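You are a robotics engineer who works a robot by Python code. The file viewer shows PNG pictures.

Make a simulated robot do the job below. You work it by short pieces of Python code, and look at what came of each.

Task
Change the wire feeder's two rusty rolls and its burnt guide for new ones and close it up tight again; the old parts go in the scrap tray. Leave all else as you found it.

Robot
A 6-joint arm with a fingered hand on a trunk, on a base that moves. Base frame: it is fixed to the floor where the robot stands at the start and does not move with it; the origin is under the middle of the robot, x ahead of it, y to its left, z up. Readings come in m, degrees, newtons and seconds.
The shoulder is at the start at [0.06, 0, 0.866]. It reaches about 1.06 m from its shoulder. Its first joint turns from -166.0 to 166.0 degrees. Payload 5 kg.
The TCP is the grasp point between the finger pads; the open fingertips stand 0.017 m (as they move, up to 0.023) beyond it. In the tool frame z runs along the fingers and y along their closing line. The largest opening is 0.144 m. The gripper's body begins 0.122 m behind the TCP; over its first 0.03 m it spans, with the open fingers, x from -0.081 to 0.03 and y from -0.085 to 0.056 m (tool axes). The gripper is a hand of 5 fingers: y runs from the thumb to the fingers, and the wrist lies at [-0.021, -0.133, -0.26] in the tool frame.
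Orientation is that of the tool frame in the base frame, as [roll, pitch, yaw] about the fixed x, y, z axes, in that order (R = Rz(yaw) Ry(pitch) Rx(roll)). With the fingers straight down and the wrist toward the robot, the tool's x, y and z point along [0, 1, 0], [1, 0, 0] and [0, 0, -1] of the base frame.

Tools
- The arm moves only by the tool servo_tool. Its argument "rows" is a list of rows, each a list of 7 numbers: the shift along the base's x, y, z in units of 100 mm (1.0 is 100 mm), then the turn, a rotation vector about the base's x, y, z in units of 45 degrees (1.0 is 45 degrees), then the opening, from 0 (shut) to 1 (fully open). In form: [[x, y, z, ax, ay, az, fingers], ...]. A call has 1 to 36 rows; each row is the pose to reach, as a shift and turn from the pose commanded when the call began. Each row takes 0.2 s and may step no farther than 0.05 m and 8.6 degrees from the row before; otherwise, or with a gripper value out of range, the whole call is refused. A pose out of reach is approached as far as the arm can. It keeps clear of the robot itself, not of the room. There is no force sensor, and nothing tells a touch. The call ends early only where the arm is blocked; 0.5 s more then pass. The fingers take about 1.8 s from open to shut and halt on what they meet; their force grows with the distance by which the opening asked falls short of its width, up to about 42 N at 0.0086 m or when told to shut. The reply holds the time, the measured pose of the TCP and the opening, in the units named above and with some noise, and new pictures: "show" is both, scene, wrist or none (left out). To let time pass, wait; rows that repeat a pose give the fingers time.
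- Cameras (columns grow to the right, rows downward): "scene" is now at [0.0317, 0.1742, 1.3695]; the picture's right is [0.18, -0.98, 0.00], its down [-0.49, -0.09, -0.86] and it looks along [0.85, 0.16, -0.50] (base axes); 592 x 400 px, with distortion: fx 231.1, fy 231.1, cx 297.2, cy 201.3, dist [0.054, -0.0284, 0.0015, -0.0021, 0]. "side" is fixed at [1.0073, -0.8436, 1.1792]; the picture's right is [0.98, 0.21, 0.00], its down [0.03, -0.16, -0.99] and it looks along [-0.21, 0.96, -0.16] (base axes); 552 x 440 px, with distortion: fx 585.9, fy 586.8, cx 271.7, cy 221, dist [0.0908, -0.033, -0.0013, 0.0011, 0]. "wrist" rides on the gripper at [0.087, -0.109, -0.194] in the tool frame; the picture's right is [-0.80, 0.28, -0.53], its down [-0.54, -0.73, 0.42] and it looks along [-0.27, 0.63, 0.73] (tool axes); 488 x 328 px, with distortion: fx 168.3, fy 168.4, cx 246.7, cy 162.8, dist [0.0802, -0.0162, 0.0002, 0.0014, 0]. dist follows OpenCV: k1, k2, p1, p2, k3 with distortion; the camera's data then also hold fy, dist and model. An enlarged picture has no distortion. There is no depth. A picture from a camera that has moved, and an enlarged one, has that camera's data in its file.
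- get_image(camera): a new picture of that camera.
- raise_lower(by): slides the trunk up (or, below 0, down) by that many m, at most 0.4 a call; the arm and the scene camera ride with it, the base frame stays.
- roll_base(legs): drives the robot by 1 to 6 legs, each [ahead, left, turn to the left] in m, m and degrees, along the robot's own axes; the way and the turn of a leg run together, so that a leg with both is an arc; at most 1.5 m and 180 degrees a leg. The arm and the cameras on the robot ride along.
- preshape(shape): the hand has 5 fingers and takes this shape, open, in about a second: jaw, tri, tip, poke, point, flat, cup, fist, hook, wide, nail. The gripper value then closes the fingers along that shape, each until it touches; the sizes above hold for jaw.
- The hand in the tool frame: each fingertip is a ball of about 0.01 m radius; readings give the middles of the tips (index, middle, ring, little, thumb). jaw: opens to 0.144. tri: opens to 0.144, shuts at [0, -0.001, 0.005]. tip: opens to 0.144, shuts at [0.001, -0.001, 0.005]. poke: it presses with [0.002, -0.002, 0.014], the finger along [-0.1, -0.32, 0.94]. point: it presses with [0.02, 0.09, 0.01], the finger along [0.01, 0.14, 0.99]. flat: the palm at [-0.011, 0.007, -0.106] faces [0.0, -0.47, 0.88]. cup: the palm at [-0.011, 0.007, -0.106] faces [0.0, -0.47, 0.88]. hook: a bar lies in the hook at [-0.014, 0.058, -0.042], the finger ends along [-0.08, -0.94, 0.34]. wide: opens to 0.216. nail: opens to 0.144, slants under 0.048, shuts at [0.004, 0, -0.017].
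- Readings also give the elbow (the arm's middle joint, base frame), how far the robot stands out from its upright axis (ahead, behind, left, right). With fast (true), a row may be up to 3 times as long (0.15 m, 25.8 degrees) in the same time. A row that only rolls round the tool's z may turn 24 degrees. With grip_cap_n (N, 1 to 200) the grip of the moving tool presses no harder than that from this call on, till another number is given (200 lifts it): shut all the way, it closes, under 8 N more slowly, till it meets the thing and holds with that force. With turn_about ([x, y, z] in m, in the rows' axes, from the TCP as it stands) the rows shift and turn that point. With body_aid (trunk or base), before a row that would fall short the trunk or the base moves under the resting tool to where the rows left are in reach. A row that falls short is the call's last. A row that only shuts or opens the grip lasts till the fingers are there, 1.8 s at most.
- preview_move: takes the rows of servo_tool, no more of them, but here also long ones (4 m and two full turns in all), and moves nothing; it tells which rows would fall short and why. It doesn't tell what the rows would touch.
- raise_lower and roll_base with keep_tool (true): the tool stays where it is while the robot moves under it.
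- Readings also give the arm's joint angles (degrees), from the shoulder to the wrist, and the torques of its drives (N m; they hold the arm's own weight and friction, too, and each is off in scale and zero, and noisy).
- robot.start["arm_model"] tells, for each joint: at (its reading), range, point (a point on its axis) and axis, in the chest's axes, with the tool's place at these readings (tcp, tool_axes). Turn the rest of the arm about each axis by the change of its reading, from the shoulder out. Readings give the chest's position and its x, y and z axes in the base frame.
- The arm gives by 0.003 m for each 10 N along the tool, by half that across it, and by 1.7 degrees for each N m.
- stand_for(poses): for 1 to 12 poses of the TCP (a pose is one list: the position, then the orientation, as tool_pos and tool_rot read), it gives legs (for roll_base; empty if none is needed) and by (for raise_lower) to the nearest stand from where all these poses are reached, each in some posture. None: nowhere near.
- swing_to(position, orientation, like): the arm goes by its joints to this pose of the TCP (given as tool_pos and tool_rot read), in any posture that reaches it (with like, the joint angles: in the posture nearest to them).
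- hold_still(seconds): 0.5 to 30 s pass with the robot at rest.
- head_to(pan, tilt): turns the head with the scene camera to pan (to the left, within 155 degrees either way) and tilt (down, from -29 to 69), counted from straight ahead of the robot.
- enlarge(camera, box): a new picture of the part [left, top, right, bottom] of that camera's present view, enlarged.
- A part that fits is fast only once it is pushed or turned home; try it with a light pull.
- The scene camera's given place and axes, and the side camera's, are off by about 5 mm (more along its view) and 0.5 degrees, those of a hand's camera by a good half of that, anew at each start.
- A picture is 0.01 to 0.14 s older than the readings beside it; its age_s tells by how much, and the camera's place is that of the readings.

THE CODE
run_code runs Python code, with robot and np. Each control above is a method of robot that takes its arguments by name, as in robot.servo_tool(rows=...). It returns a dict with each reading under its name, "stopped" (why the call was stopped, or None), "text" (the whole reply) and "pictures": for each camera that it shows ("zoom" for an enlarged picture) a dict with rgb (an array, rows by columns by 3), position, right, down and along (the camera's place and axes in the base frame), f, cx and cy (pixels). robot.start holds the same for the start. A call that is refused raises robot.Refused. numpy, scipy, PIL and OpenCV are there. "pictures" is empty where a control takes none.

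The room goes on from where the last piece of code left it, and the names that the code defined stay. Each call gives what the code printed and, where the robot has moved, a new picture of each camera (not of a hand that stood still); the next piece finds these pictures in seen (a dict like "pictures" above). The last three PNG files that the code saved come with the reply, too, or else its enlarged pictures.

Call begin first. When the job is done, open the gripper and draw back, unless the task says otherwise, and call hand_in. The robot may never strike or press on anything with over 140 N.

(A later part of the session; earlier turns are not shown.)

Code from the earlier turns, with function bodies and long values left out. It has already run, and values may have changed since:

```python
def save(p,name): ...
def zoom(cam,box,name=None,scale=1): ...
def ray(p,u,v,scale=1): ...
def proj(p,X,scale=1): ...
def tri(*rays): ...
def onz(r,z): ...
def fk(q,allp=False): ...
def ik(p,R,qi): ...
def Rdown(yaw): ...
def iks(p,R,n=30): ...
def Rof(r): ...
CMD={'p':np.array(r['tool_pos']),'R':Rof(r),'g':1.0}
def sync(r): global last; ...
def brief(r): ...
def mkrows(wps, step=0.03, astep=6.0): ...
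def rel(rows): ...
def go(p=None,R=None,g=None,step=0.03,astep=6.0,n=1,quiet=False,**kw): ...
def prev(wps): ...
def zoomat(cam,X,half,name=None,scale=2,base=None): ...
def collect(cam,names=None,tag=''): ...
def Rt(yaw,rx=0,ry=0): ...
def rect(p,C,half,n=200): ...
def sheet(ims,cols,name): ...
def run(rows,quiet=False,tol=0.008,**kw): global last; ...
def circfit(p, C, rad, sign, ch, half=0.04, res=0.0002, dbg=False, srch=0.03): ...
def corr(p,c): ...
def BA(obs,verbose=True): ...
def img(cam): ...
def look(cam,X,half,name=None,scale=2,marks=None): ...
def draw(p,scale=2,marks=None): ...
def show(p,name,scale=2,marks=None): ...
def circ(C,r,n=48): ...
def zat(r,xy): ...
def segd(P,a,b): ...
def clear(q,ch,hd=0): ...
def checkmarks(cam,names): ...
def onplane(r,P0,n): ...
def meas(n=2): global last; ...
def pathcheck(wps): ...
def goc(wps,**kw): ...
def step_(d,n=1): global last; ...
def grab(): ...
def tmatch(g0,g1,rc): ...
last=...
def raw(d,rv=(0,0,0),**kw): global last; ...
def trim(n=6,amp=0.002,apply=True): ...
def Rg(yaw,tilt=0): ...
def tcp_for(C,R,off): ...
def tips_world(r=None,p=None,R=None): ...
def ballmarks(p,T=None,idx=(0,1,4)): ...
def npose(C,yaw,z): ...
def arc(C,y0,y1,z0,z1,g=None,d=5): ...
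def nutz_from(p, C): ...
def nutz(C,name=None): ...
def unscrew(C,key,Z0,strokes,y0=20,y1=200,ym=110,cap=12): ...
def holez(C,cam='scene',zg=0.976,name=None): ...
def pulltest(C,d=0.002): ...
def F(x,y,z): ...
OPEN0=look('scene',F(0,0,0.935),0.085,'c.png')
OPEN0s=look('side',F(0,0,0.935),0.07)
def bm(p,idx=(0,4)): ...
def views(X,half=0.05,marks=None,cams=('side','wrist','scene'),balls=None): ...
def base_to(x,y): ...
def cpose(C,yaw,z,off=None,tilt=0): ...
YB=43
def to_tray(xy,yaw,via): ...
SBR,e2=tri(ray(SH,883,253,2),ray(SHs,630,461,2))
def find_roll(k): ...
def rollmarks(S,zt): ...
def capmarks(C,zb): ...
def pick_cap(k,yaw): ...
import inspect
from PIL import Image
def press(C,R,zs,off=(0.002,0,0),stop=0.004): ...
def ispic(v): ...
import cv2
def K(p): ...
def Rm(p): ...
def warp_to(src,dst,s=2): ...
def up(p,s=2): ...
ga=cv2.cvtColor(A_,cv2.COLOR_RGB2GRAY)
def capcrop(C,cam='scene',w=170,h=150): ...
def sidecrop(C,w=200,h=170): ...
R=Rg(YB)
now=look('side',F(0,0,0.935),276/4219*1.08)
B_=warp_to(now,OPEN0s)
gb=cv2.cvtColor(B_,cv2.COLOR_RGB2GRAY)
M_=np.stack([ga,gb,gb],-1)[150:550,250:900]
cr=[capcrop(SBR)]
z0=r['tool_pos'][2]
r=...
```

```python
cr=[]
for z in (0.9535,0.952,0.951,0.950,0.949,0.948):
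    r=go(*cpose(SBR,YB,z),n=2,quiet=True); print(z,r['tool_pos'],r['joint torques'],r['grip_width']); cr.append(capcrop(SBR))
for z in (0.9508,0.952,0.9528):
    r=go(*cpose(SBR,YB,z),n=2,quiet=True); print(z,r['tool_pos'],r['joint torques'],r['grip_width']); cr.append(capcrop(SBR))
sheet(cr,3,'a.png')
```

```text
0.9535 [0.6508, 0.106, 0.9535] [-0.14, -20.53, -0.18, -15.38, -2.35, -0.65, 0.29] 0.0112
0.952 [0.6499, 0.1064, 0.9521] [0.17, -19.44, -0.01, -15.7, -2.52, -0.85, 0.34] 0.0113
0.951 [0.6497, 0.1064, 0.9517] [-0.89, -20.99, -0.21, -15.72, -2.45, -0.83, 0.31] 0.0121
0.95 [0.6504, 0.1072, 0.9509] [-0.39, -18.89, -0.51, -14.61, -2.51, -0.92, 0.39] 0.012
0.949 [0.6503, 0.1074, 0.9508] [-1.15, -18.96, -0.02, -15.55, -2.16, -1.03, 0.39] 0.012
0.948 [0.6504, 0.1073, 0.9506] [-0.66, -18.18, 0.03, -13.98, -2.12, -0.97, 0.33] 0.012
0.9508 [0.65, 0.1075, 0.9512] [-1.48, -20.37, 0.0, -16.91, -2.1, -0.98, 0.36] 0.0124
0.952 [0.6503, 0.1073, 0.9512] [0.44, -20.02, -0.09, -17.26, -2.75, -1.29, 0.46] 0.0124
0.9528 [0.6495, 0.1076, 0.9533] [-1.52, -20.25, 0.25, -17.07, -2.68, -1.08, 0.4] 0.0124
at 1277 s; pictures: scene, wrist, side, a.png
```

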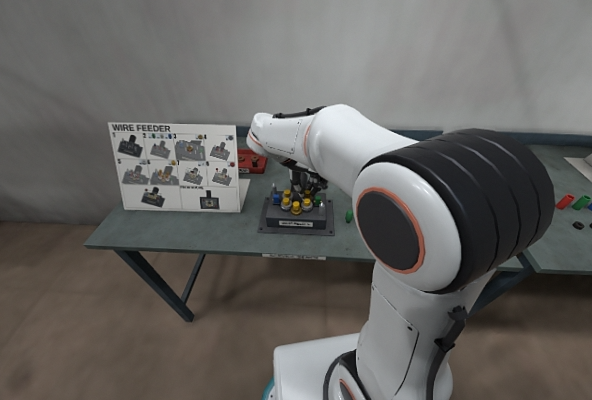

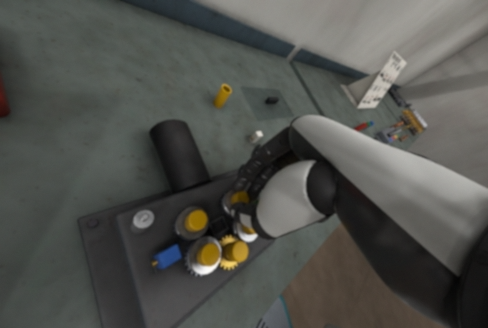

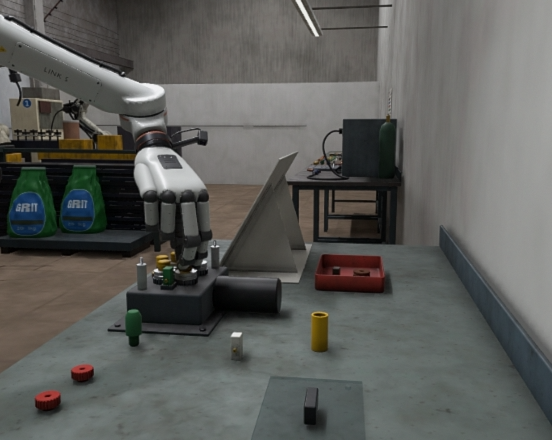

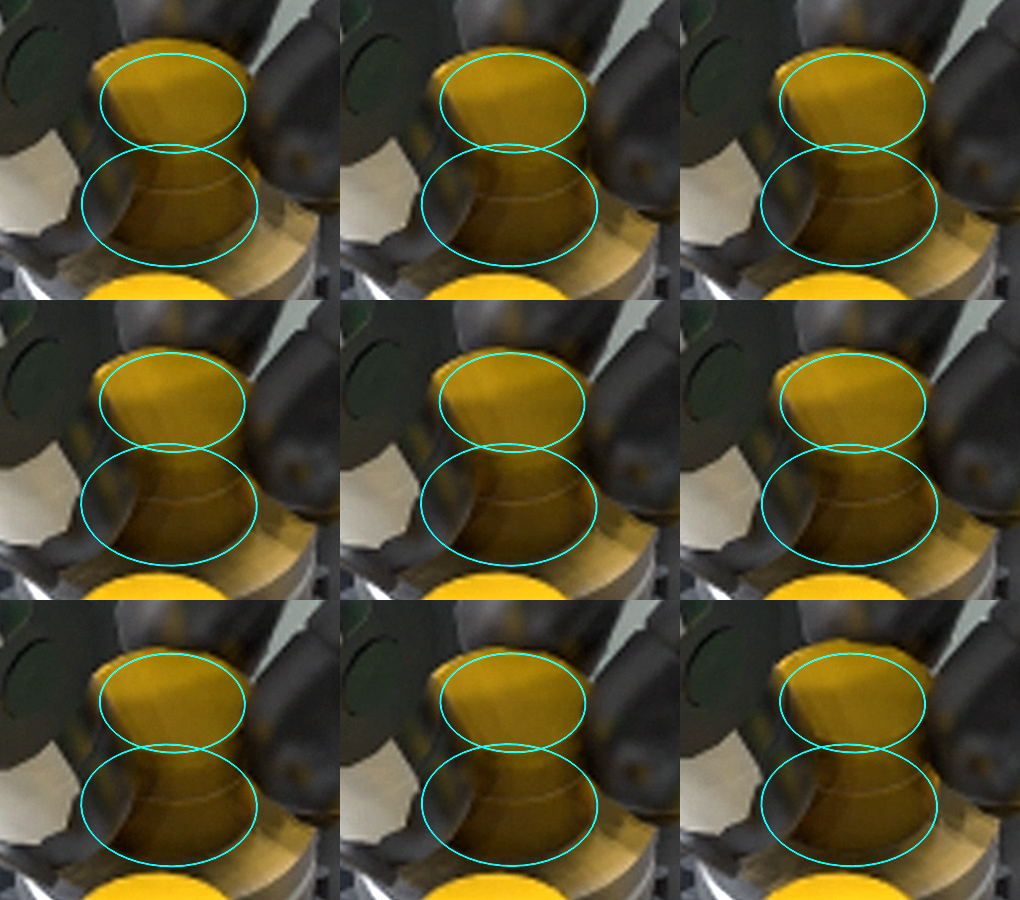

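```python
go(*cpose(SBR,YB,0.9495),n=2,quiet=True); go(*cpose(SBR,YB,0.9503),quiet=True); go(g=0.2); go(n=1,quiet=True)
go(*cpose(SBR,YB,0.98),step=0.005); trim()
cr=[sidecrop(SBR)]
r=go(g=0.0,grip_cap_n=12); r=go(n=2,quiet=True)
R=Rg(YB)
press(SBR,R,[0.968,0.963,0.961],stop=0.0065); cr.append(sidecrop(SBR))
press(SBR,R,[0.959,0.9575],stop=0.0062); cr.append(sidecrop(SBR))
go(*cpose(SBR,YB,0.985),step=0.005); cr.append(sidecrop(SBR))
sheet(cr,2,'a.png')
```

```text
t 1279.4 pos [0.6496 0.1061 0.9511] rot [-179.9, 0.1, 43.3] w 0.0289 q [-17.8, 5.2, 0.0, 109.7, -62.1, 75.7, 76.4] stop None
t 1281.4 pos [0.651  0.1075 0.9795] rot [-179.9, 0.1, 43.3] w 0.0289 q [-17.8, 3.8, 0.0, 107.1, -62.3, 79.6, 72.3] stop None
trim [-0.  -0.3  0.1] [-0.   -0.14 -0.3 ]
t 1286.6 pos [0.6511 0.1078 0.9801] rot [179.9, -0.2, 42.9] w 0.0 q [-17.9, 3.8, 0.0, 107.0, -62.7, 79.7, 73.0] stop None
z 0.9680 [ 0.1 -0.8  0. ] [-0.43, -20.74, 0.06, -15.58, -2.32, -0.59, 0.29] 0.0
z 0.9630 [-1.1  0.2  1. ] [-0.57, -18.76, -0.1, -14.38, -2.22, -0.62, 0.26] 0.0
z 0.9610 [-1.1 -0.3  2.8] [-0.69, -16.83, -0.08, -11.97, -1.44, -0.23, 0.05] 0.0
z 0.9590 [-0.7 -0.   4.6] [-1.58, -15.43, 0.43, -11.83, -1.27, -0.82, 0.36] 0.0
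z 0.9575 [-0.8 -0.1  6. ] [-0.08, -13.69, 0.07, -9.16, -0.94, -0.22, 0.21] 0.0
t 1292.9 pos [0.6506 0.1067 0.9846] rot [179.9, -0.3, 42.9] w 0.0 q [-18.1, 3.5, 0.0, 106.7, -62.8, 80.4, 72.4] stop None
at 1293 s; pictures: scene, wrist, side, a.png
```

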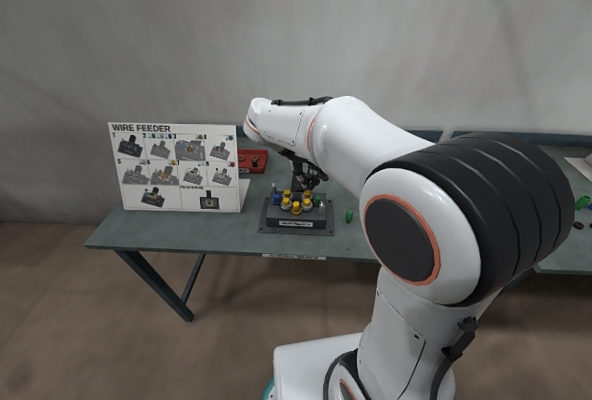

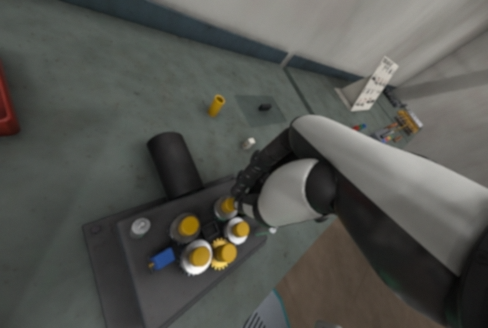

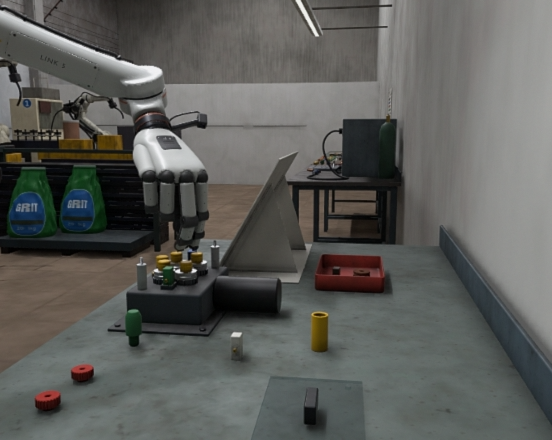

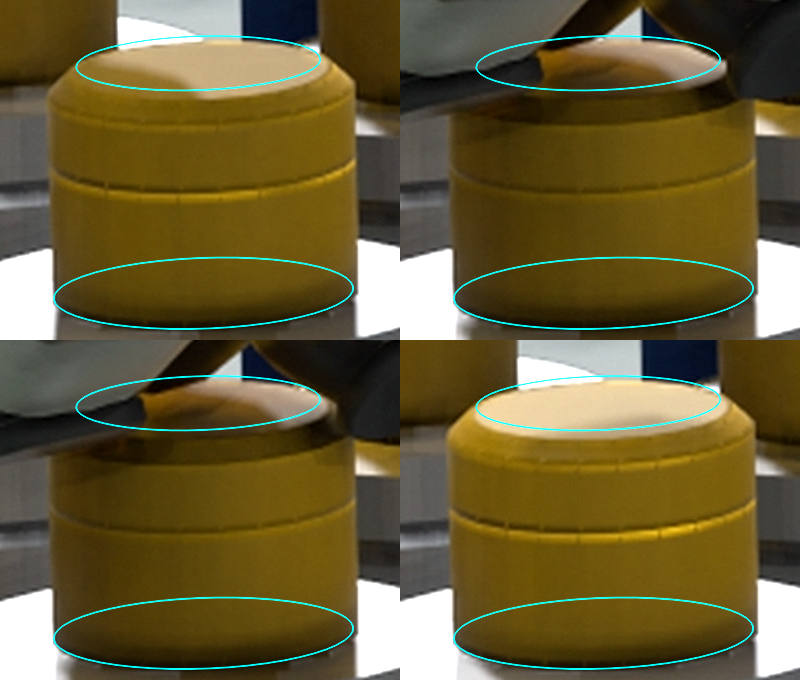

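```python
go(g=0.19); go(*cpose(SBR,YB,0.9508),step=0.005,n=2)
cr=[capcrop(SBR)]; print('free',last['joint torques'])
r=go(g=0.0,grip_cap_n=14); r=go(n=3); print(r['joint torques']); cr.append(capcrop(SBR))
z0=r['tool_pos'][2]
for dz in (0.001,0.0018,0.0025,0):
    r=go(*cpose(SBR,YB,0.9508+dz),n=2,quiet=True); print(dz,r['tool_pos'],r['joint torques'],r['grip_width']); cr.append(capcrop(SBR))
sheet(cr,3,'a.png')
```

```text
t 1295.5 pos [0.6503 0.1064 0.9847] rot [179.9, -0.2, 42.9] w 0.0275 q [-18.0, 3.5, 0.0, 106.7, -62.8, 80.4, 72.4] stop None
t 1297.3 pos [0.651  0.1074 0.9506] rot [179.9, -0.2, 42.9] w 0.0275 q [-18.1, 5.4, 0.0, 109.6, -62.5, 76.0, 77.4] stop None
free [-1.02, -20.64, -0.3, -15.32, -2.49, -0.3, 0.26]
t 1298.4 pos [0.651  0.1074 0.9508] rot [179.9, -0.3, 42.9] w 0.0129 q [-18.1, 5.3, 0.0, 109.7, -62.6, 75.9, 77.4] stop None
t 1299.4 pos [0.651  0.1071 0.9511] rot [179.8, -0.2, 42.9] w 0.0106 q [-18.1, 5.3, 0.0, 109.6, -62.6, 76.0, 77.4] stop None
[-1.5, -20.63, 0.06, -15.28, -2.11, -0.53, 0.21]
0.001 [0.6502, 0.1074, 0.9506] [-0.44, -21.17, 0.0, -14.65, -2.17, -0.32, 0.17] 0.0105
0.0018 [0.6507, 0.1074, 0.9507] [-0.08, -22.23, 0.02, -16.74, -2.88, -0.61, 0.42] 0.0115
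0.0025 [0.6505, 0.1074, 0.9508] [-0.04, -23.06, 0.24, -17.1, -3.27, -0.57, 0.34] 0.0118
0 [0.6501, 0.1074, 0.9507] [-0.86, -22.06, 0.21, -15.8, -2.59, -0.08, 0.17] 0.0114
at 1302 s; pictures: scene, wrist, side, a.png
```

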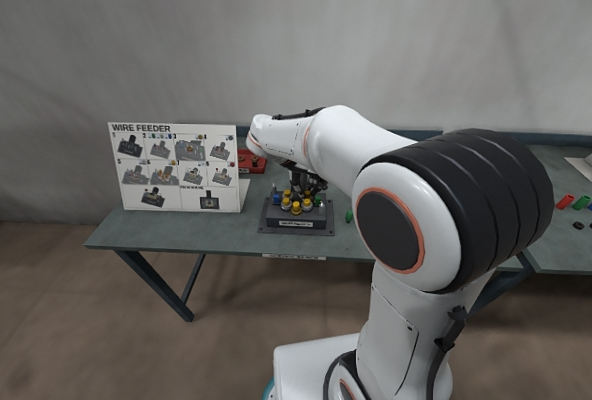

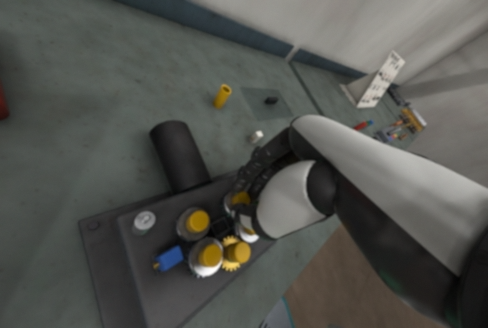

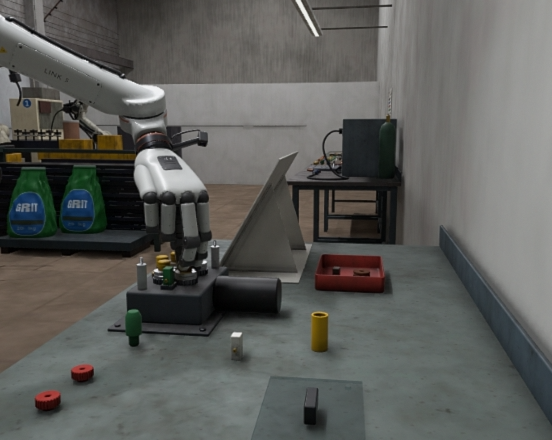

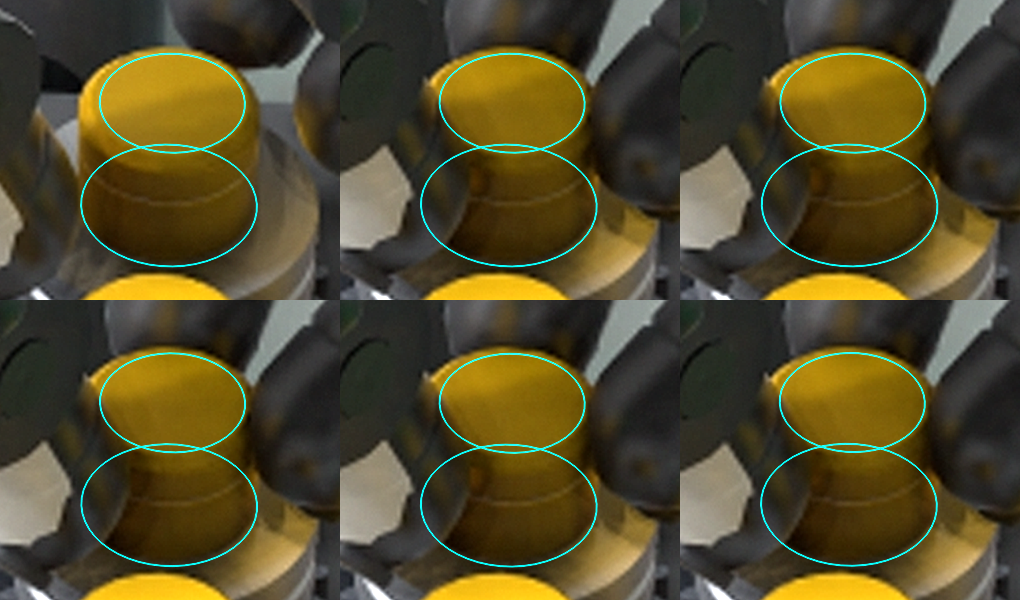

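```python
go(*cpose(SBR,YB,0.9503),quiet=True); go(g=0.2); go(n=1,quiet=True)
go(*cpose(SBR,YB,1.0),step=0.008)
Image.fromarray(sidecrop(SBR)).save('c.png')
goc([(np.array([0.72,0.03,1.02]),Rg(110),None),(np.array([0.79,-0.06,1.01]),Rg(183.2,-1.5),None)])
r=robot.preshape(shape='tip'); CMD['g']=1.0
r=go(g=0.2); r=go(n=2); print(r['fingertips'])
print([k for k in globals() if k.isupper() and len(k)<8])
def boxmarks(C,yaw,hx,hy,z0,z1):
    c,s=np.cos(np.radians(yaw)),np.sin(np.radians(yaw)); out=[]
    P=[np.array([C[0]+c*a-s*b,C[1]+s*a+c*b]) for a,b in [(hx,hy),(-hx,hy),(-hx,-hy),(hx,-hy),(hx,hy)]]
    for z in (z0,z1): out.append(np.array([[*q,z] for q in P]))
    return out
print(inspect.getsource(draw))
GC=np.array([0.79,-0.06])
VG=views(np.array([*GC,0.87]),0.04,boxmarks(GC,3.2,0.0065,0.009,0.851,0.887),('side','scene'))
```

```text
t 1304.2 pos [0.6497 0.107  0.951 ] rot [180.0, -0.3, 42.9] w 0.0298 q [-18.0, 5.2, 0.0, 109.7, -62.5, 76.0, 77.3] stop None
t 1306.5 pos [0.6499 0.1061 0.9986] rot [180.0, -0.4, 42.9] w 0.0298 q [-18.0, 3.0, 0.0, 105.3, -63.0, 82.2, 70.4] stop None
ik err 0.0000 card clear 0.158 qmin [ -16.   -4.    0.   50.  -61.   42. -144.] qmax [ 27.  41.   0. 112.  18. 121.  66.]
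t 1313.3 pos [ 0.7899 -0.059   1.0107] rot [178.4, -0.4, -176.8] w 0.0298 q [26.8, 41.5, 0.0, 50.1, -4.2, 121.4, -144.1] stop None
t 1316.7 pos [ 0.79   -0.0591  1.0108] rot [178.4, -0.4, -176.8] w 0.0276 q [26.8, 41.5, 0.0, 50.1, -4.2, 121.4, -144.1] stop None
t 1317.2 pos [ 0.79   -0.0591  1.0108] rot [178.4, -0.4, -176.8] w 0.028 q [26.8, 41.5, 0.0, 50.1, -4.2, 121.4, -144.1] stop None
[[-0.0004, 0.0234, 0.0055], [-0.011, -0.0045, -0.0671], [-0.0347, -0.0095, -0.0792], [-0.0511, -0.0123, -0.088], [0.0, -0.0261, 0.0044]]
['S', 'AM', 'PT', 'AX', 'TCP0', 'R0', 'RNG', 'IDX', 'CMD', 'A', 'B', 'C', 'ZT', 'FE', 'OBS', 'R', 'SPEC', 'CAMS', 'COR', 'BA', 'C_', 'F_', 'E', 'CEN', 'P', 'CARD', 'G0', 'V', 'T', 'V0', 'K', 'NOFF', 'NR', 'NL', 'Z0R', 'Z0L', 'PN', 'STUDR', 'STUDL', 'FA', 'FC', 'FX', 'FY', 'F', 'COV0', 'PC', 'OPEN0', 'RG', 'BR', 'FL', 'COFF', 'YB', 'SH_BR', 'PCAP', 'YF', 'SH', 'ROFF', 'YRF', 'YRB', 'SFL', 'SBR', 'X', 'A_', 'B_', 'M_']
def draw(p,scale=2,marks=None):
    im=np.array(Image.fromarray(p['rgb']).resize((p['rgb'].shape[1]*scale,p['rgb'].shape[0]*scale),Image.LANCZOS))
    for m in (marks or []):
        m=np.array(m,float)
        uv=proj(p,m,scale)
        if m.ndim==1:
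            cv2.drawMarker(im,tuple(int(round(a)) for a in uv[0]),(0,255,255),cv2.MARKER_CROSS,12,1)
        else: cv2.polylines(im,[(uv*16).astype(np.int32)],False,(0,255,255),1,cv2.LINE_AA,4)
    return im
at 1317 s; pictures: scene, wrist, side, c.png, a.png, b.png
```

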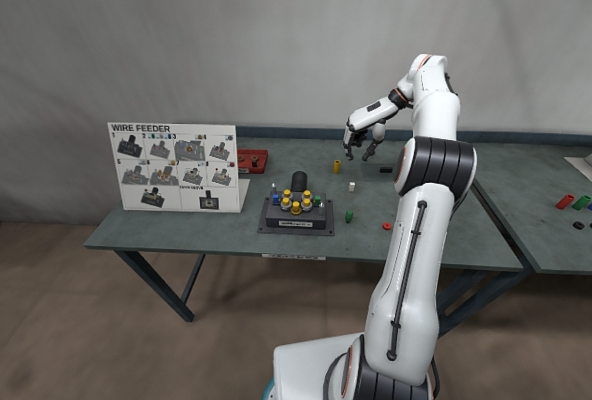

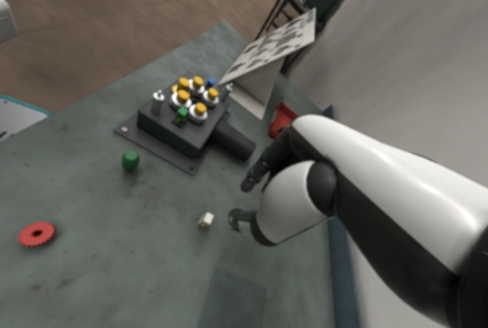

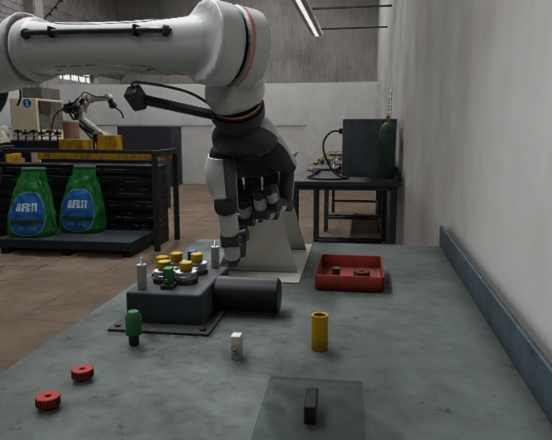

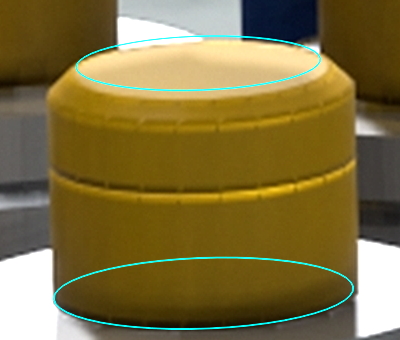

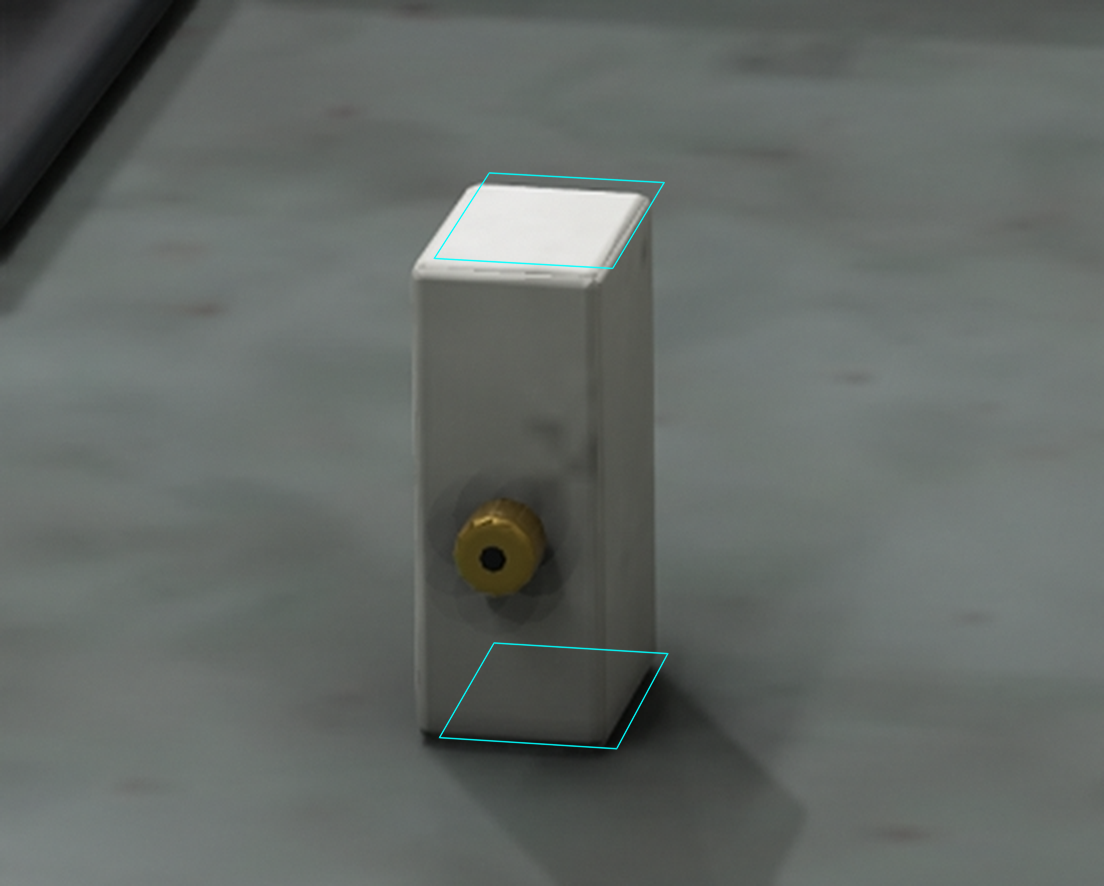

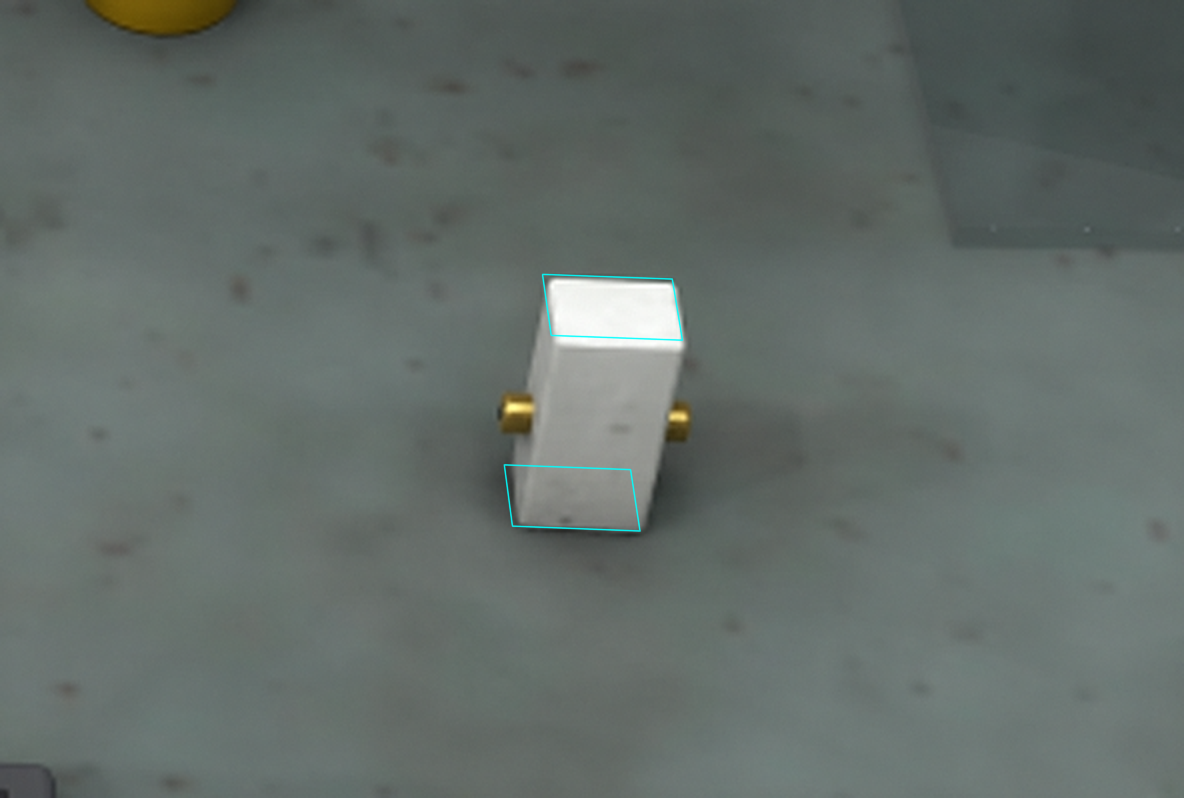

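```python
GC=np.array([0.7890,-0.0607])
RGD=Rg(183.2,-1.5); GOFF=np.array([0.0,-0.0012,0.005])
def gpose(C,zb): # zb: height of the ball centres
    return tcp_for([C[0],C[1],zb],RGD,GOFF),RGD
goc([(*gpose(GC,0.91),0.2)]); trim()
go(*gpose(GC,0.8838),step=0.005,n=2)
VG=views(np.array([*GC,0.875]),0.04,boxmarks(GC,3.2,0.0067,0.009,0.851,0.887),('side','scene','wrist'))
```

```text
ik err 0.0000 card clear 0.351 qmin [  27.   41.    0.   54.   -2.  106. -144.] qmax [  27.   42.    0.   62.    3.  117. -144.]
t 1318.5 pos [ 0.7891 -0.0591  0.9148] rot [178.4, -0.5, -176.8] w 0.028 q [26.7, 42.2, 0.0, 62.0, 3.1, 106.7, -143.9] stop None
trim [-0.1 -0.9  0. ] [-0.05 -0.37  0.07]
t 1324.0 pos [ 0.7887 -0.0602  0.8889] rot [178.4, 0.0, -177.0] w 0.028 q [26.9, 42.9, 0.0, 64.7, 5.2, 102.7, -144.4] stop None
at 1324 s; pictures: scene, wrist, side, a.png, b.png, c.png
```

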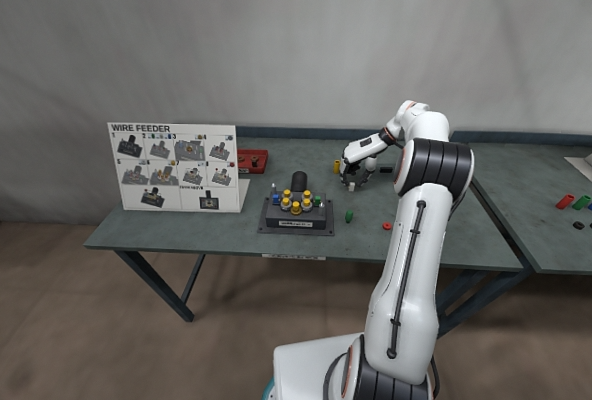

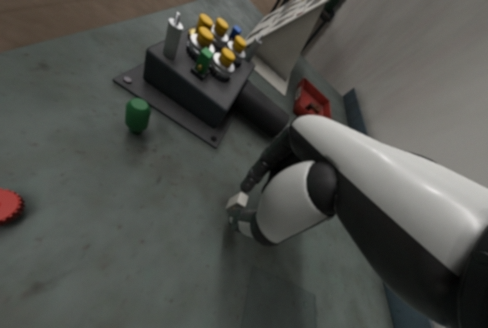

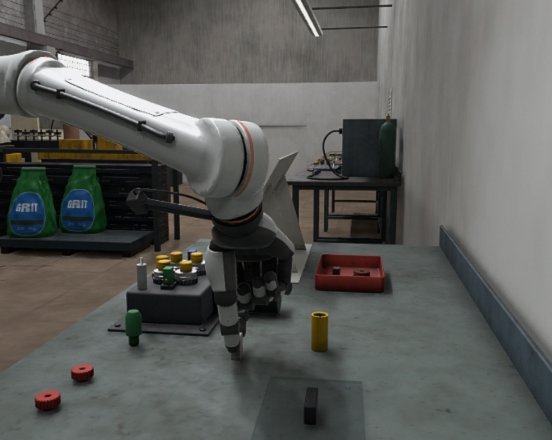

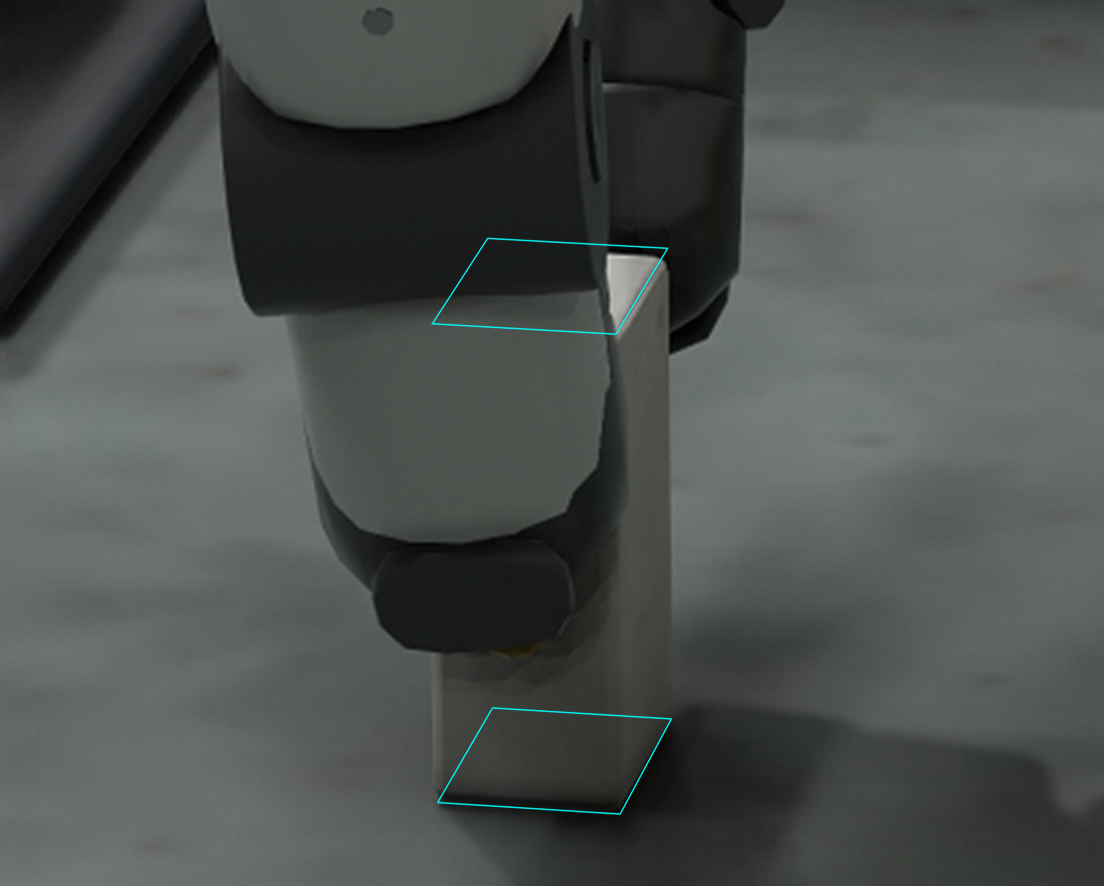

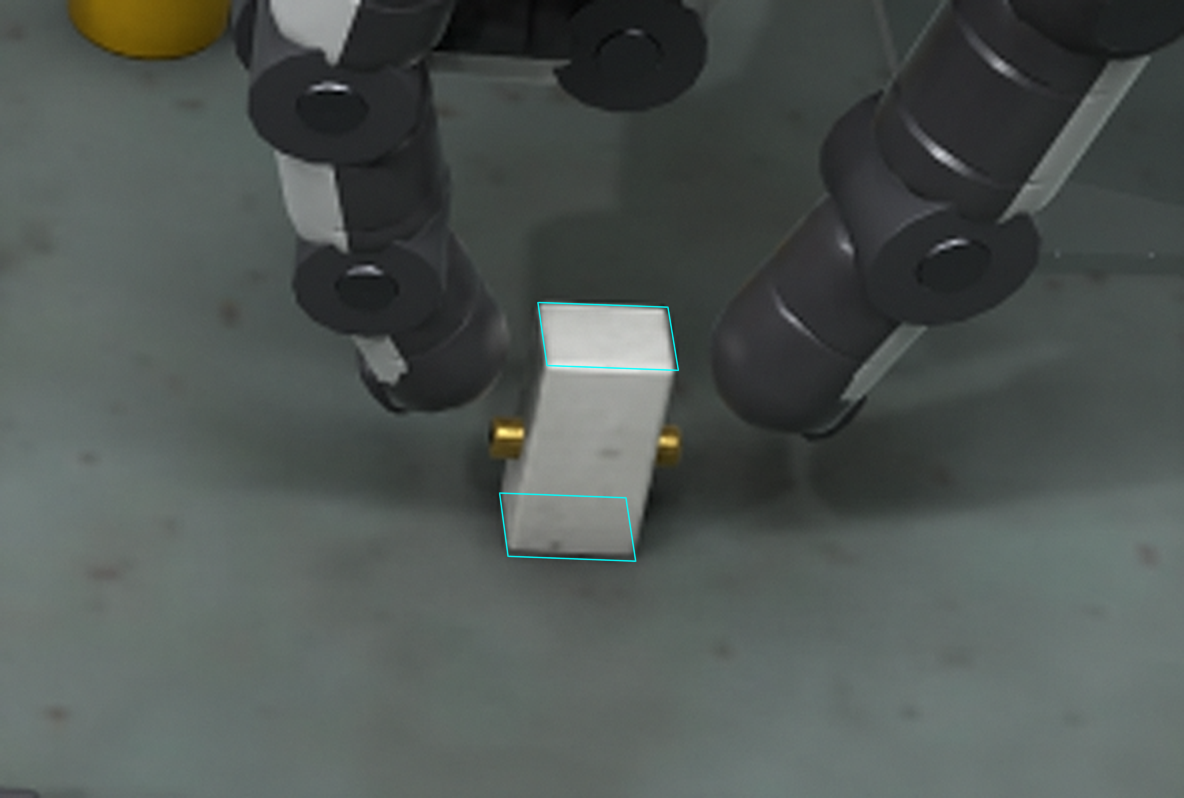

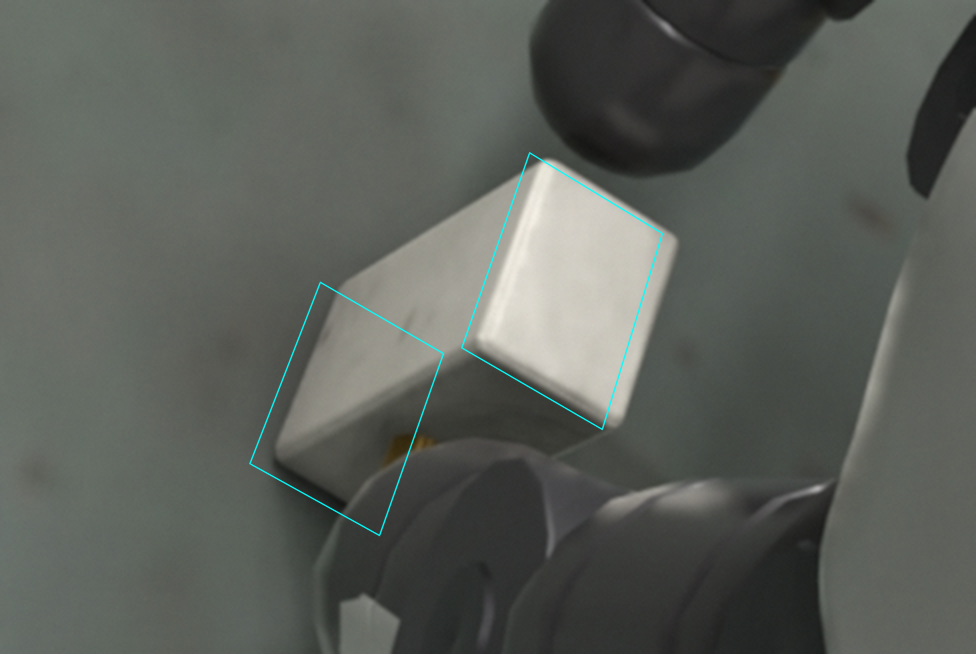

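```python
go(*gpose(GC,0.8833),n=1,quiet=True)
r=go(g=0.0,grip_cap_n=6); r=go(n=3); print(r['fingertips'])
go(*gpose(GC,0.8933),step=0.003,n=2)
r=go(n=2,grip_cap_n=9); print(r['fingertips'])
VG=views(np.array([*GC,0.885]),0.04,boxmarks(GC,3.2,0.0067,0.009,0.861,0.8965),('side','scene','wrist'))
```

```text
t 1325.4 pos [ 0.7889 -0.0604  0.8889] rot [178.4, 0.1, -177.0] w 0.0155 q [26.9, 42.9, 0.0, 64.6, 5.2, 102.7, -144.5] stop None
t 1326.4 pos [ 0.7888 -0.0604  0.8889] rot [178.4, 0.1, -177.0] w 0.0156 q [26.9, 42.9, 0.0, 64.7, 5.3, 102.7, -144.5] stop None
[[0.0014, 0.0151, 0.0062], [-0.0126, -0.0045, -0.0819], [-0.0361, -0.0078, -0.0923], [-0.0519, -0.0078, -0.099], [0.0007, -0.0196, 0.0035]]
t 1327.5 pos [ 0.7892 -0.0615  0.9005] rot [178.4, 0.1, -177.0] w 0.0156 q [27.0, 42.5, 0.0, 63.9, 4.6, 104.0, -144.4] stop None
t 1328.0 pos [ 0.7891 -0.0614  0.9001] rot [178.4, 0.1, -177.0] w 0.014 q [27.0, 42.5, 0.0, 63.9, 4.6, 104.0, -144.4] stop None
[[0.0014, 0.0151, 0.0062], [-0.0128, -0.0032, -0.0829], [-0.0362, -0.006, -0.0925], [-0.0518, -0.0078, -0.1002], [0.0002, -0.0178, 0.0042]]
at 1328 s; pictures: scene, wrist, side, a.png, b.png, c.png
```

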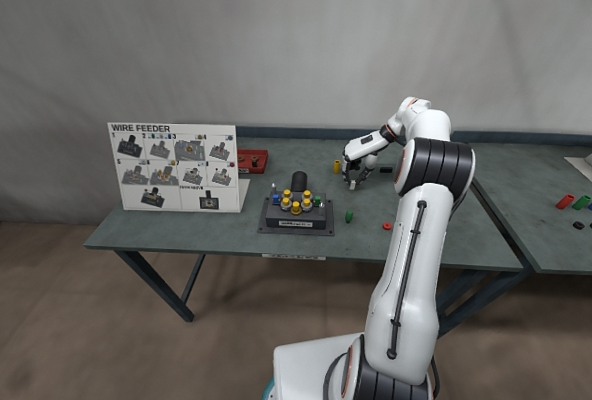

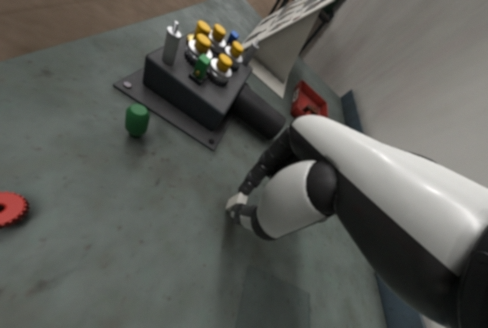

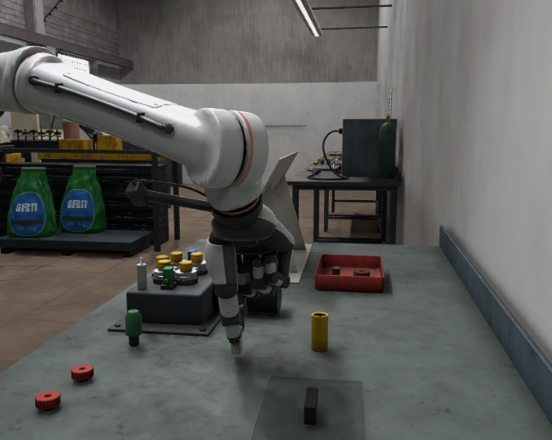

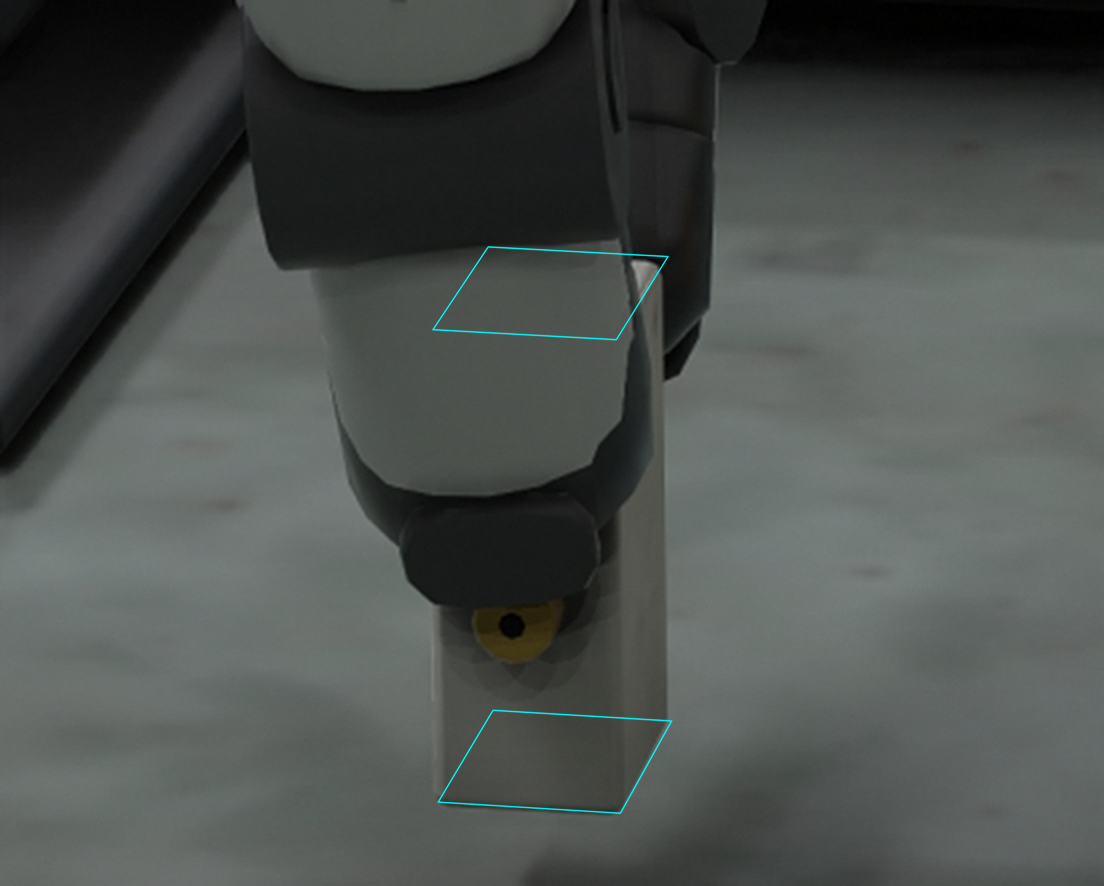

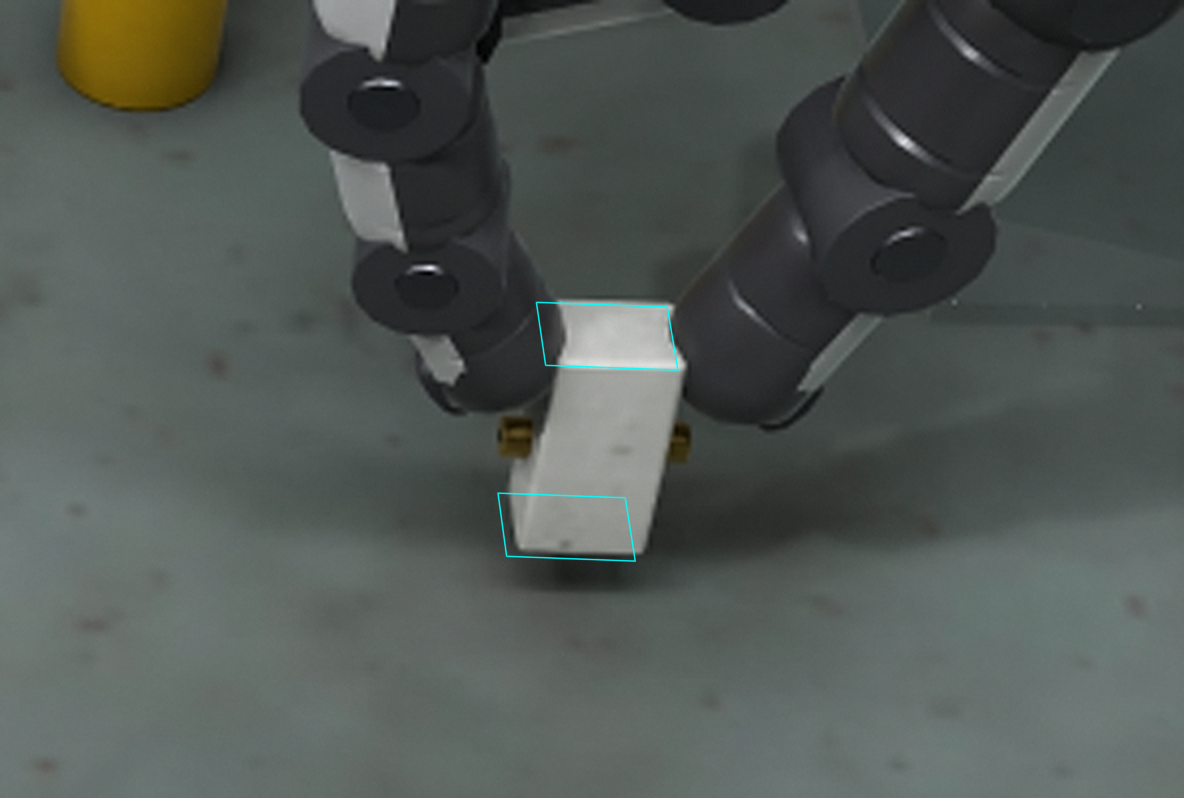

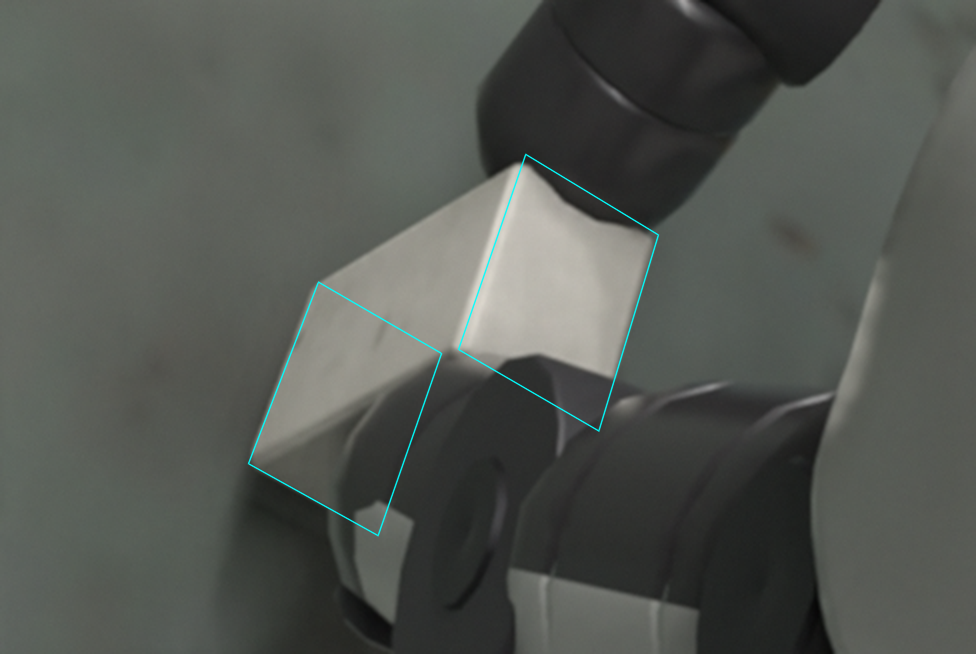

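```python
SG=F(0,0,0)[:2]; print(SG)
go(*gpose(GC,1.015),step=0.015)
goc([(*gpose(SG,1.015),None),(*gpose(SG,0.995),None)],step=0.02); trim()
mk=lambda zb: boxmarks(SG,3.2,0.0067,0.009,zb,zb+0.0355)
go(*gpose(SG,0.955+0.0323),step=0.004,n=2)
VG=views(np.array([*SG,0.955]),0.05,mk(0.955)+[boxmarks(SG,3.2,0.0073,0.0095,0.9188,0.9188)[0]],('side','scene'))
a_=draw(OPEN0s,2,mk(0.9113))[250:650,350:750]; b_=draw(OPEN0,2,mk(0.9113))[200:600,400:800]
Image.fromarray(cv2.resize(np.hstack([a_,b_]),None,fx=1.5,fy=1.5,interpolation=cv2.INTER_CUBIC)).save('c.png')
```

```text
[0.6298 0.1382]
t 1330.3 pos [ 0.7872 -0.0613  1.0198] rot [178.4, 0.1, -177.0] w 0.0156 q [27.0, 40.9, 0.0, 49.6, -4.7, 122.4, -144.5] stop None
ik err 0.0000 card clear 0.156 qmin [   8.   10.    0.   57.   -2.   88. -142.] qmax [  25.   36.    0.   97.   14.  117. -123.]
t 1333.6 pos [0.6293 0.1387 0.999 ] rot [178.4, 0.1, -176.9] w 0.0151 q [8.1, 9.9, 0.0, 97.5, 14.5, 88.0, -123.9] stop None
trim [ 0.6  0.9 -0. ] [-0.1   0.08  0.1 ]
t 1339.3 pos [0.6308 0.1388 0.9934] rot [178.4, 0.0, -176.3] w 0.0151 q [8.1, 10.6, 0.0, 97.6, 14.8, 87.6, -124.7] stop None
at 1339 s; pictures: scene, wrist, side, a.png, b.png, c.png
```

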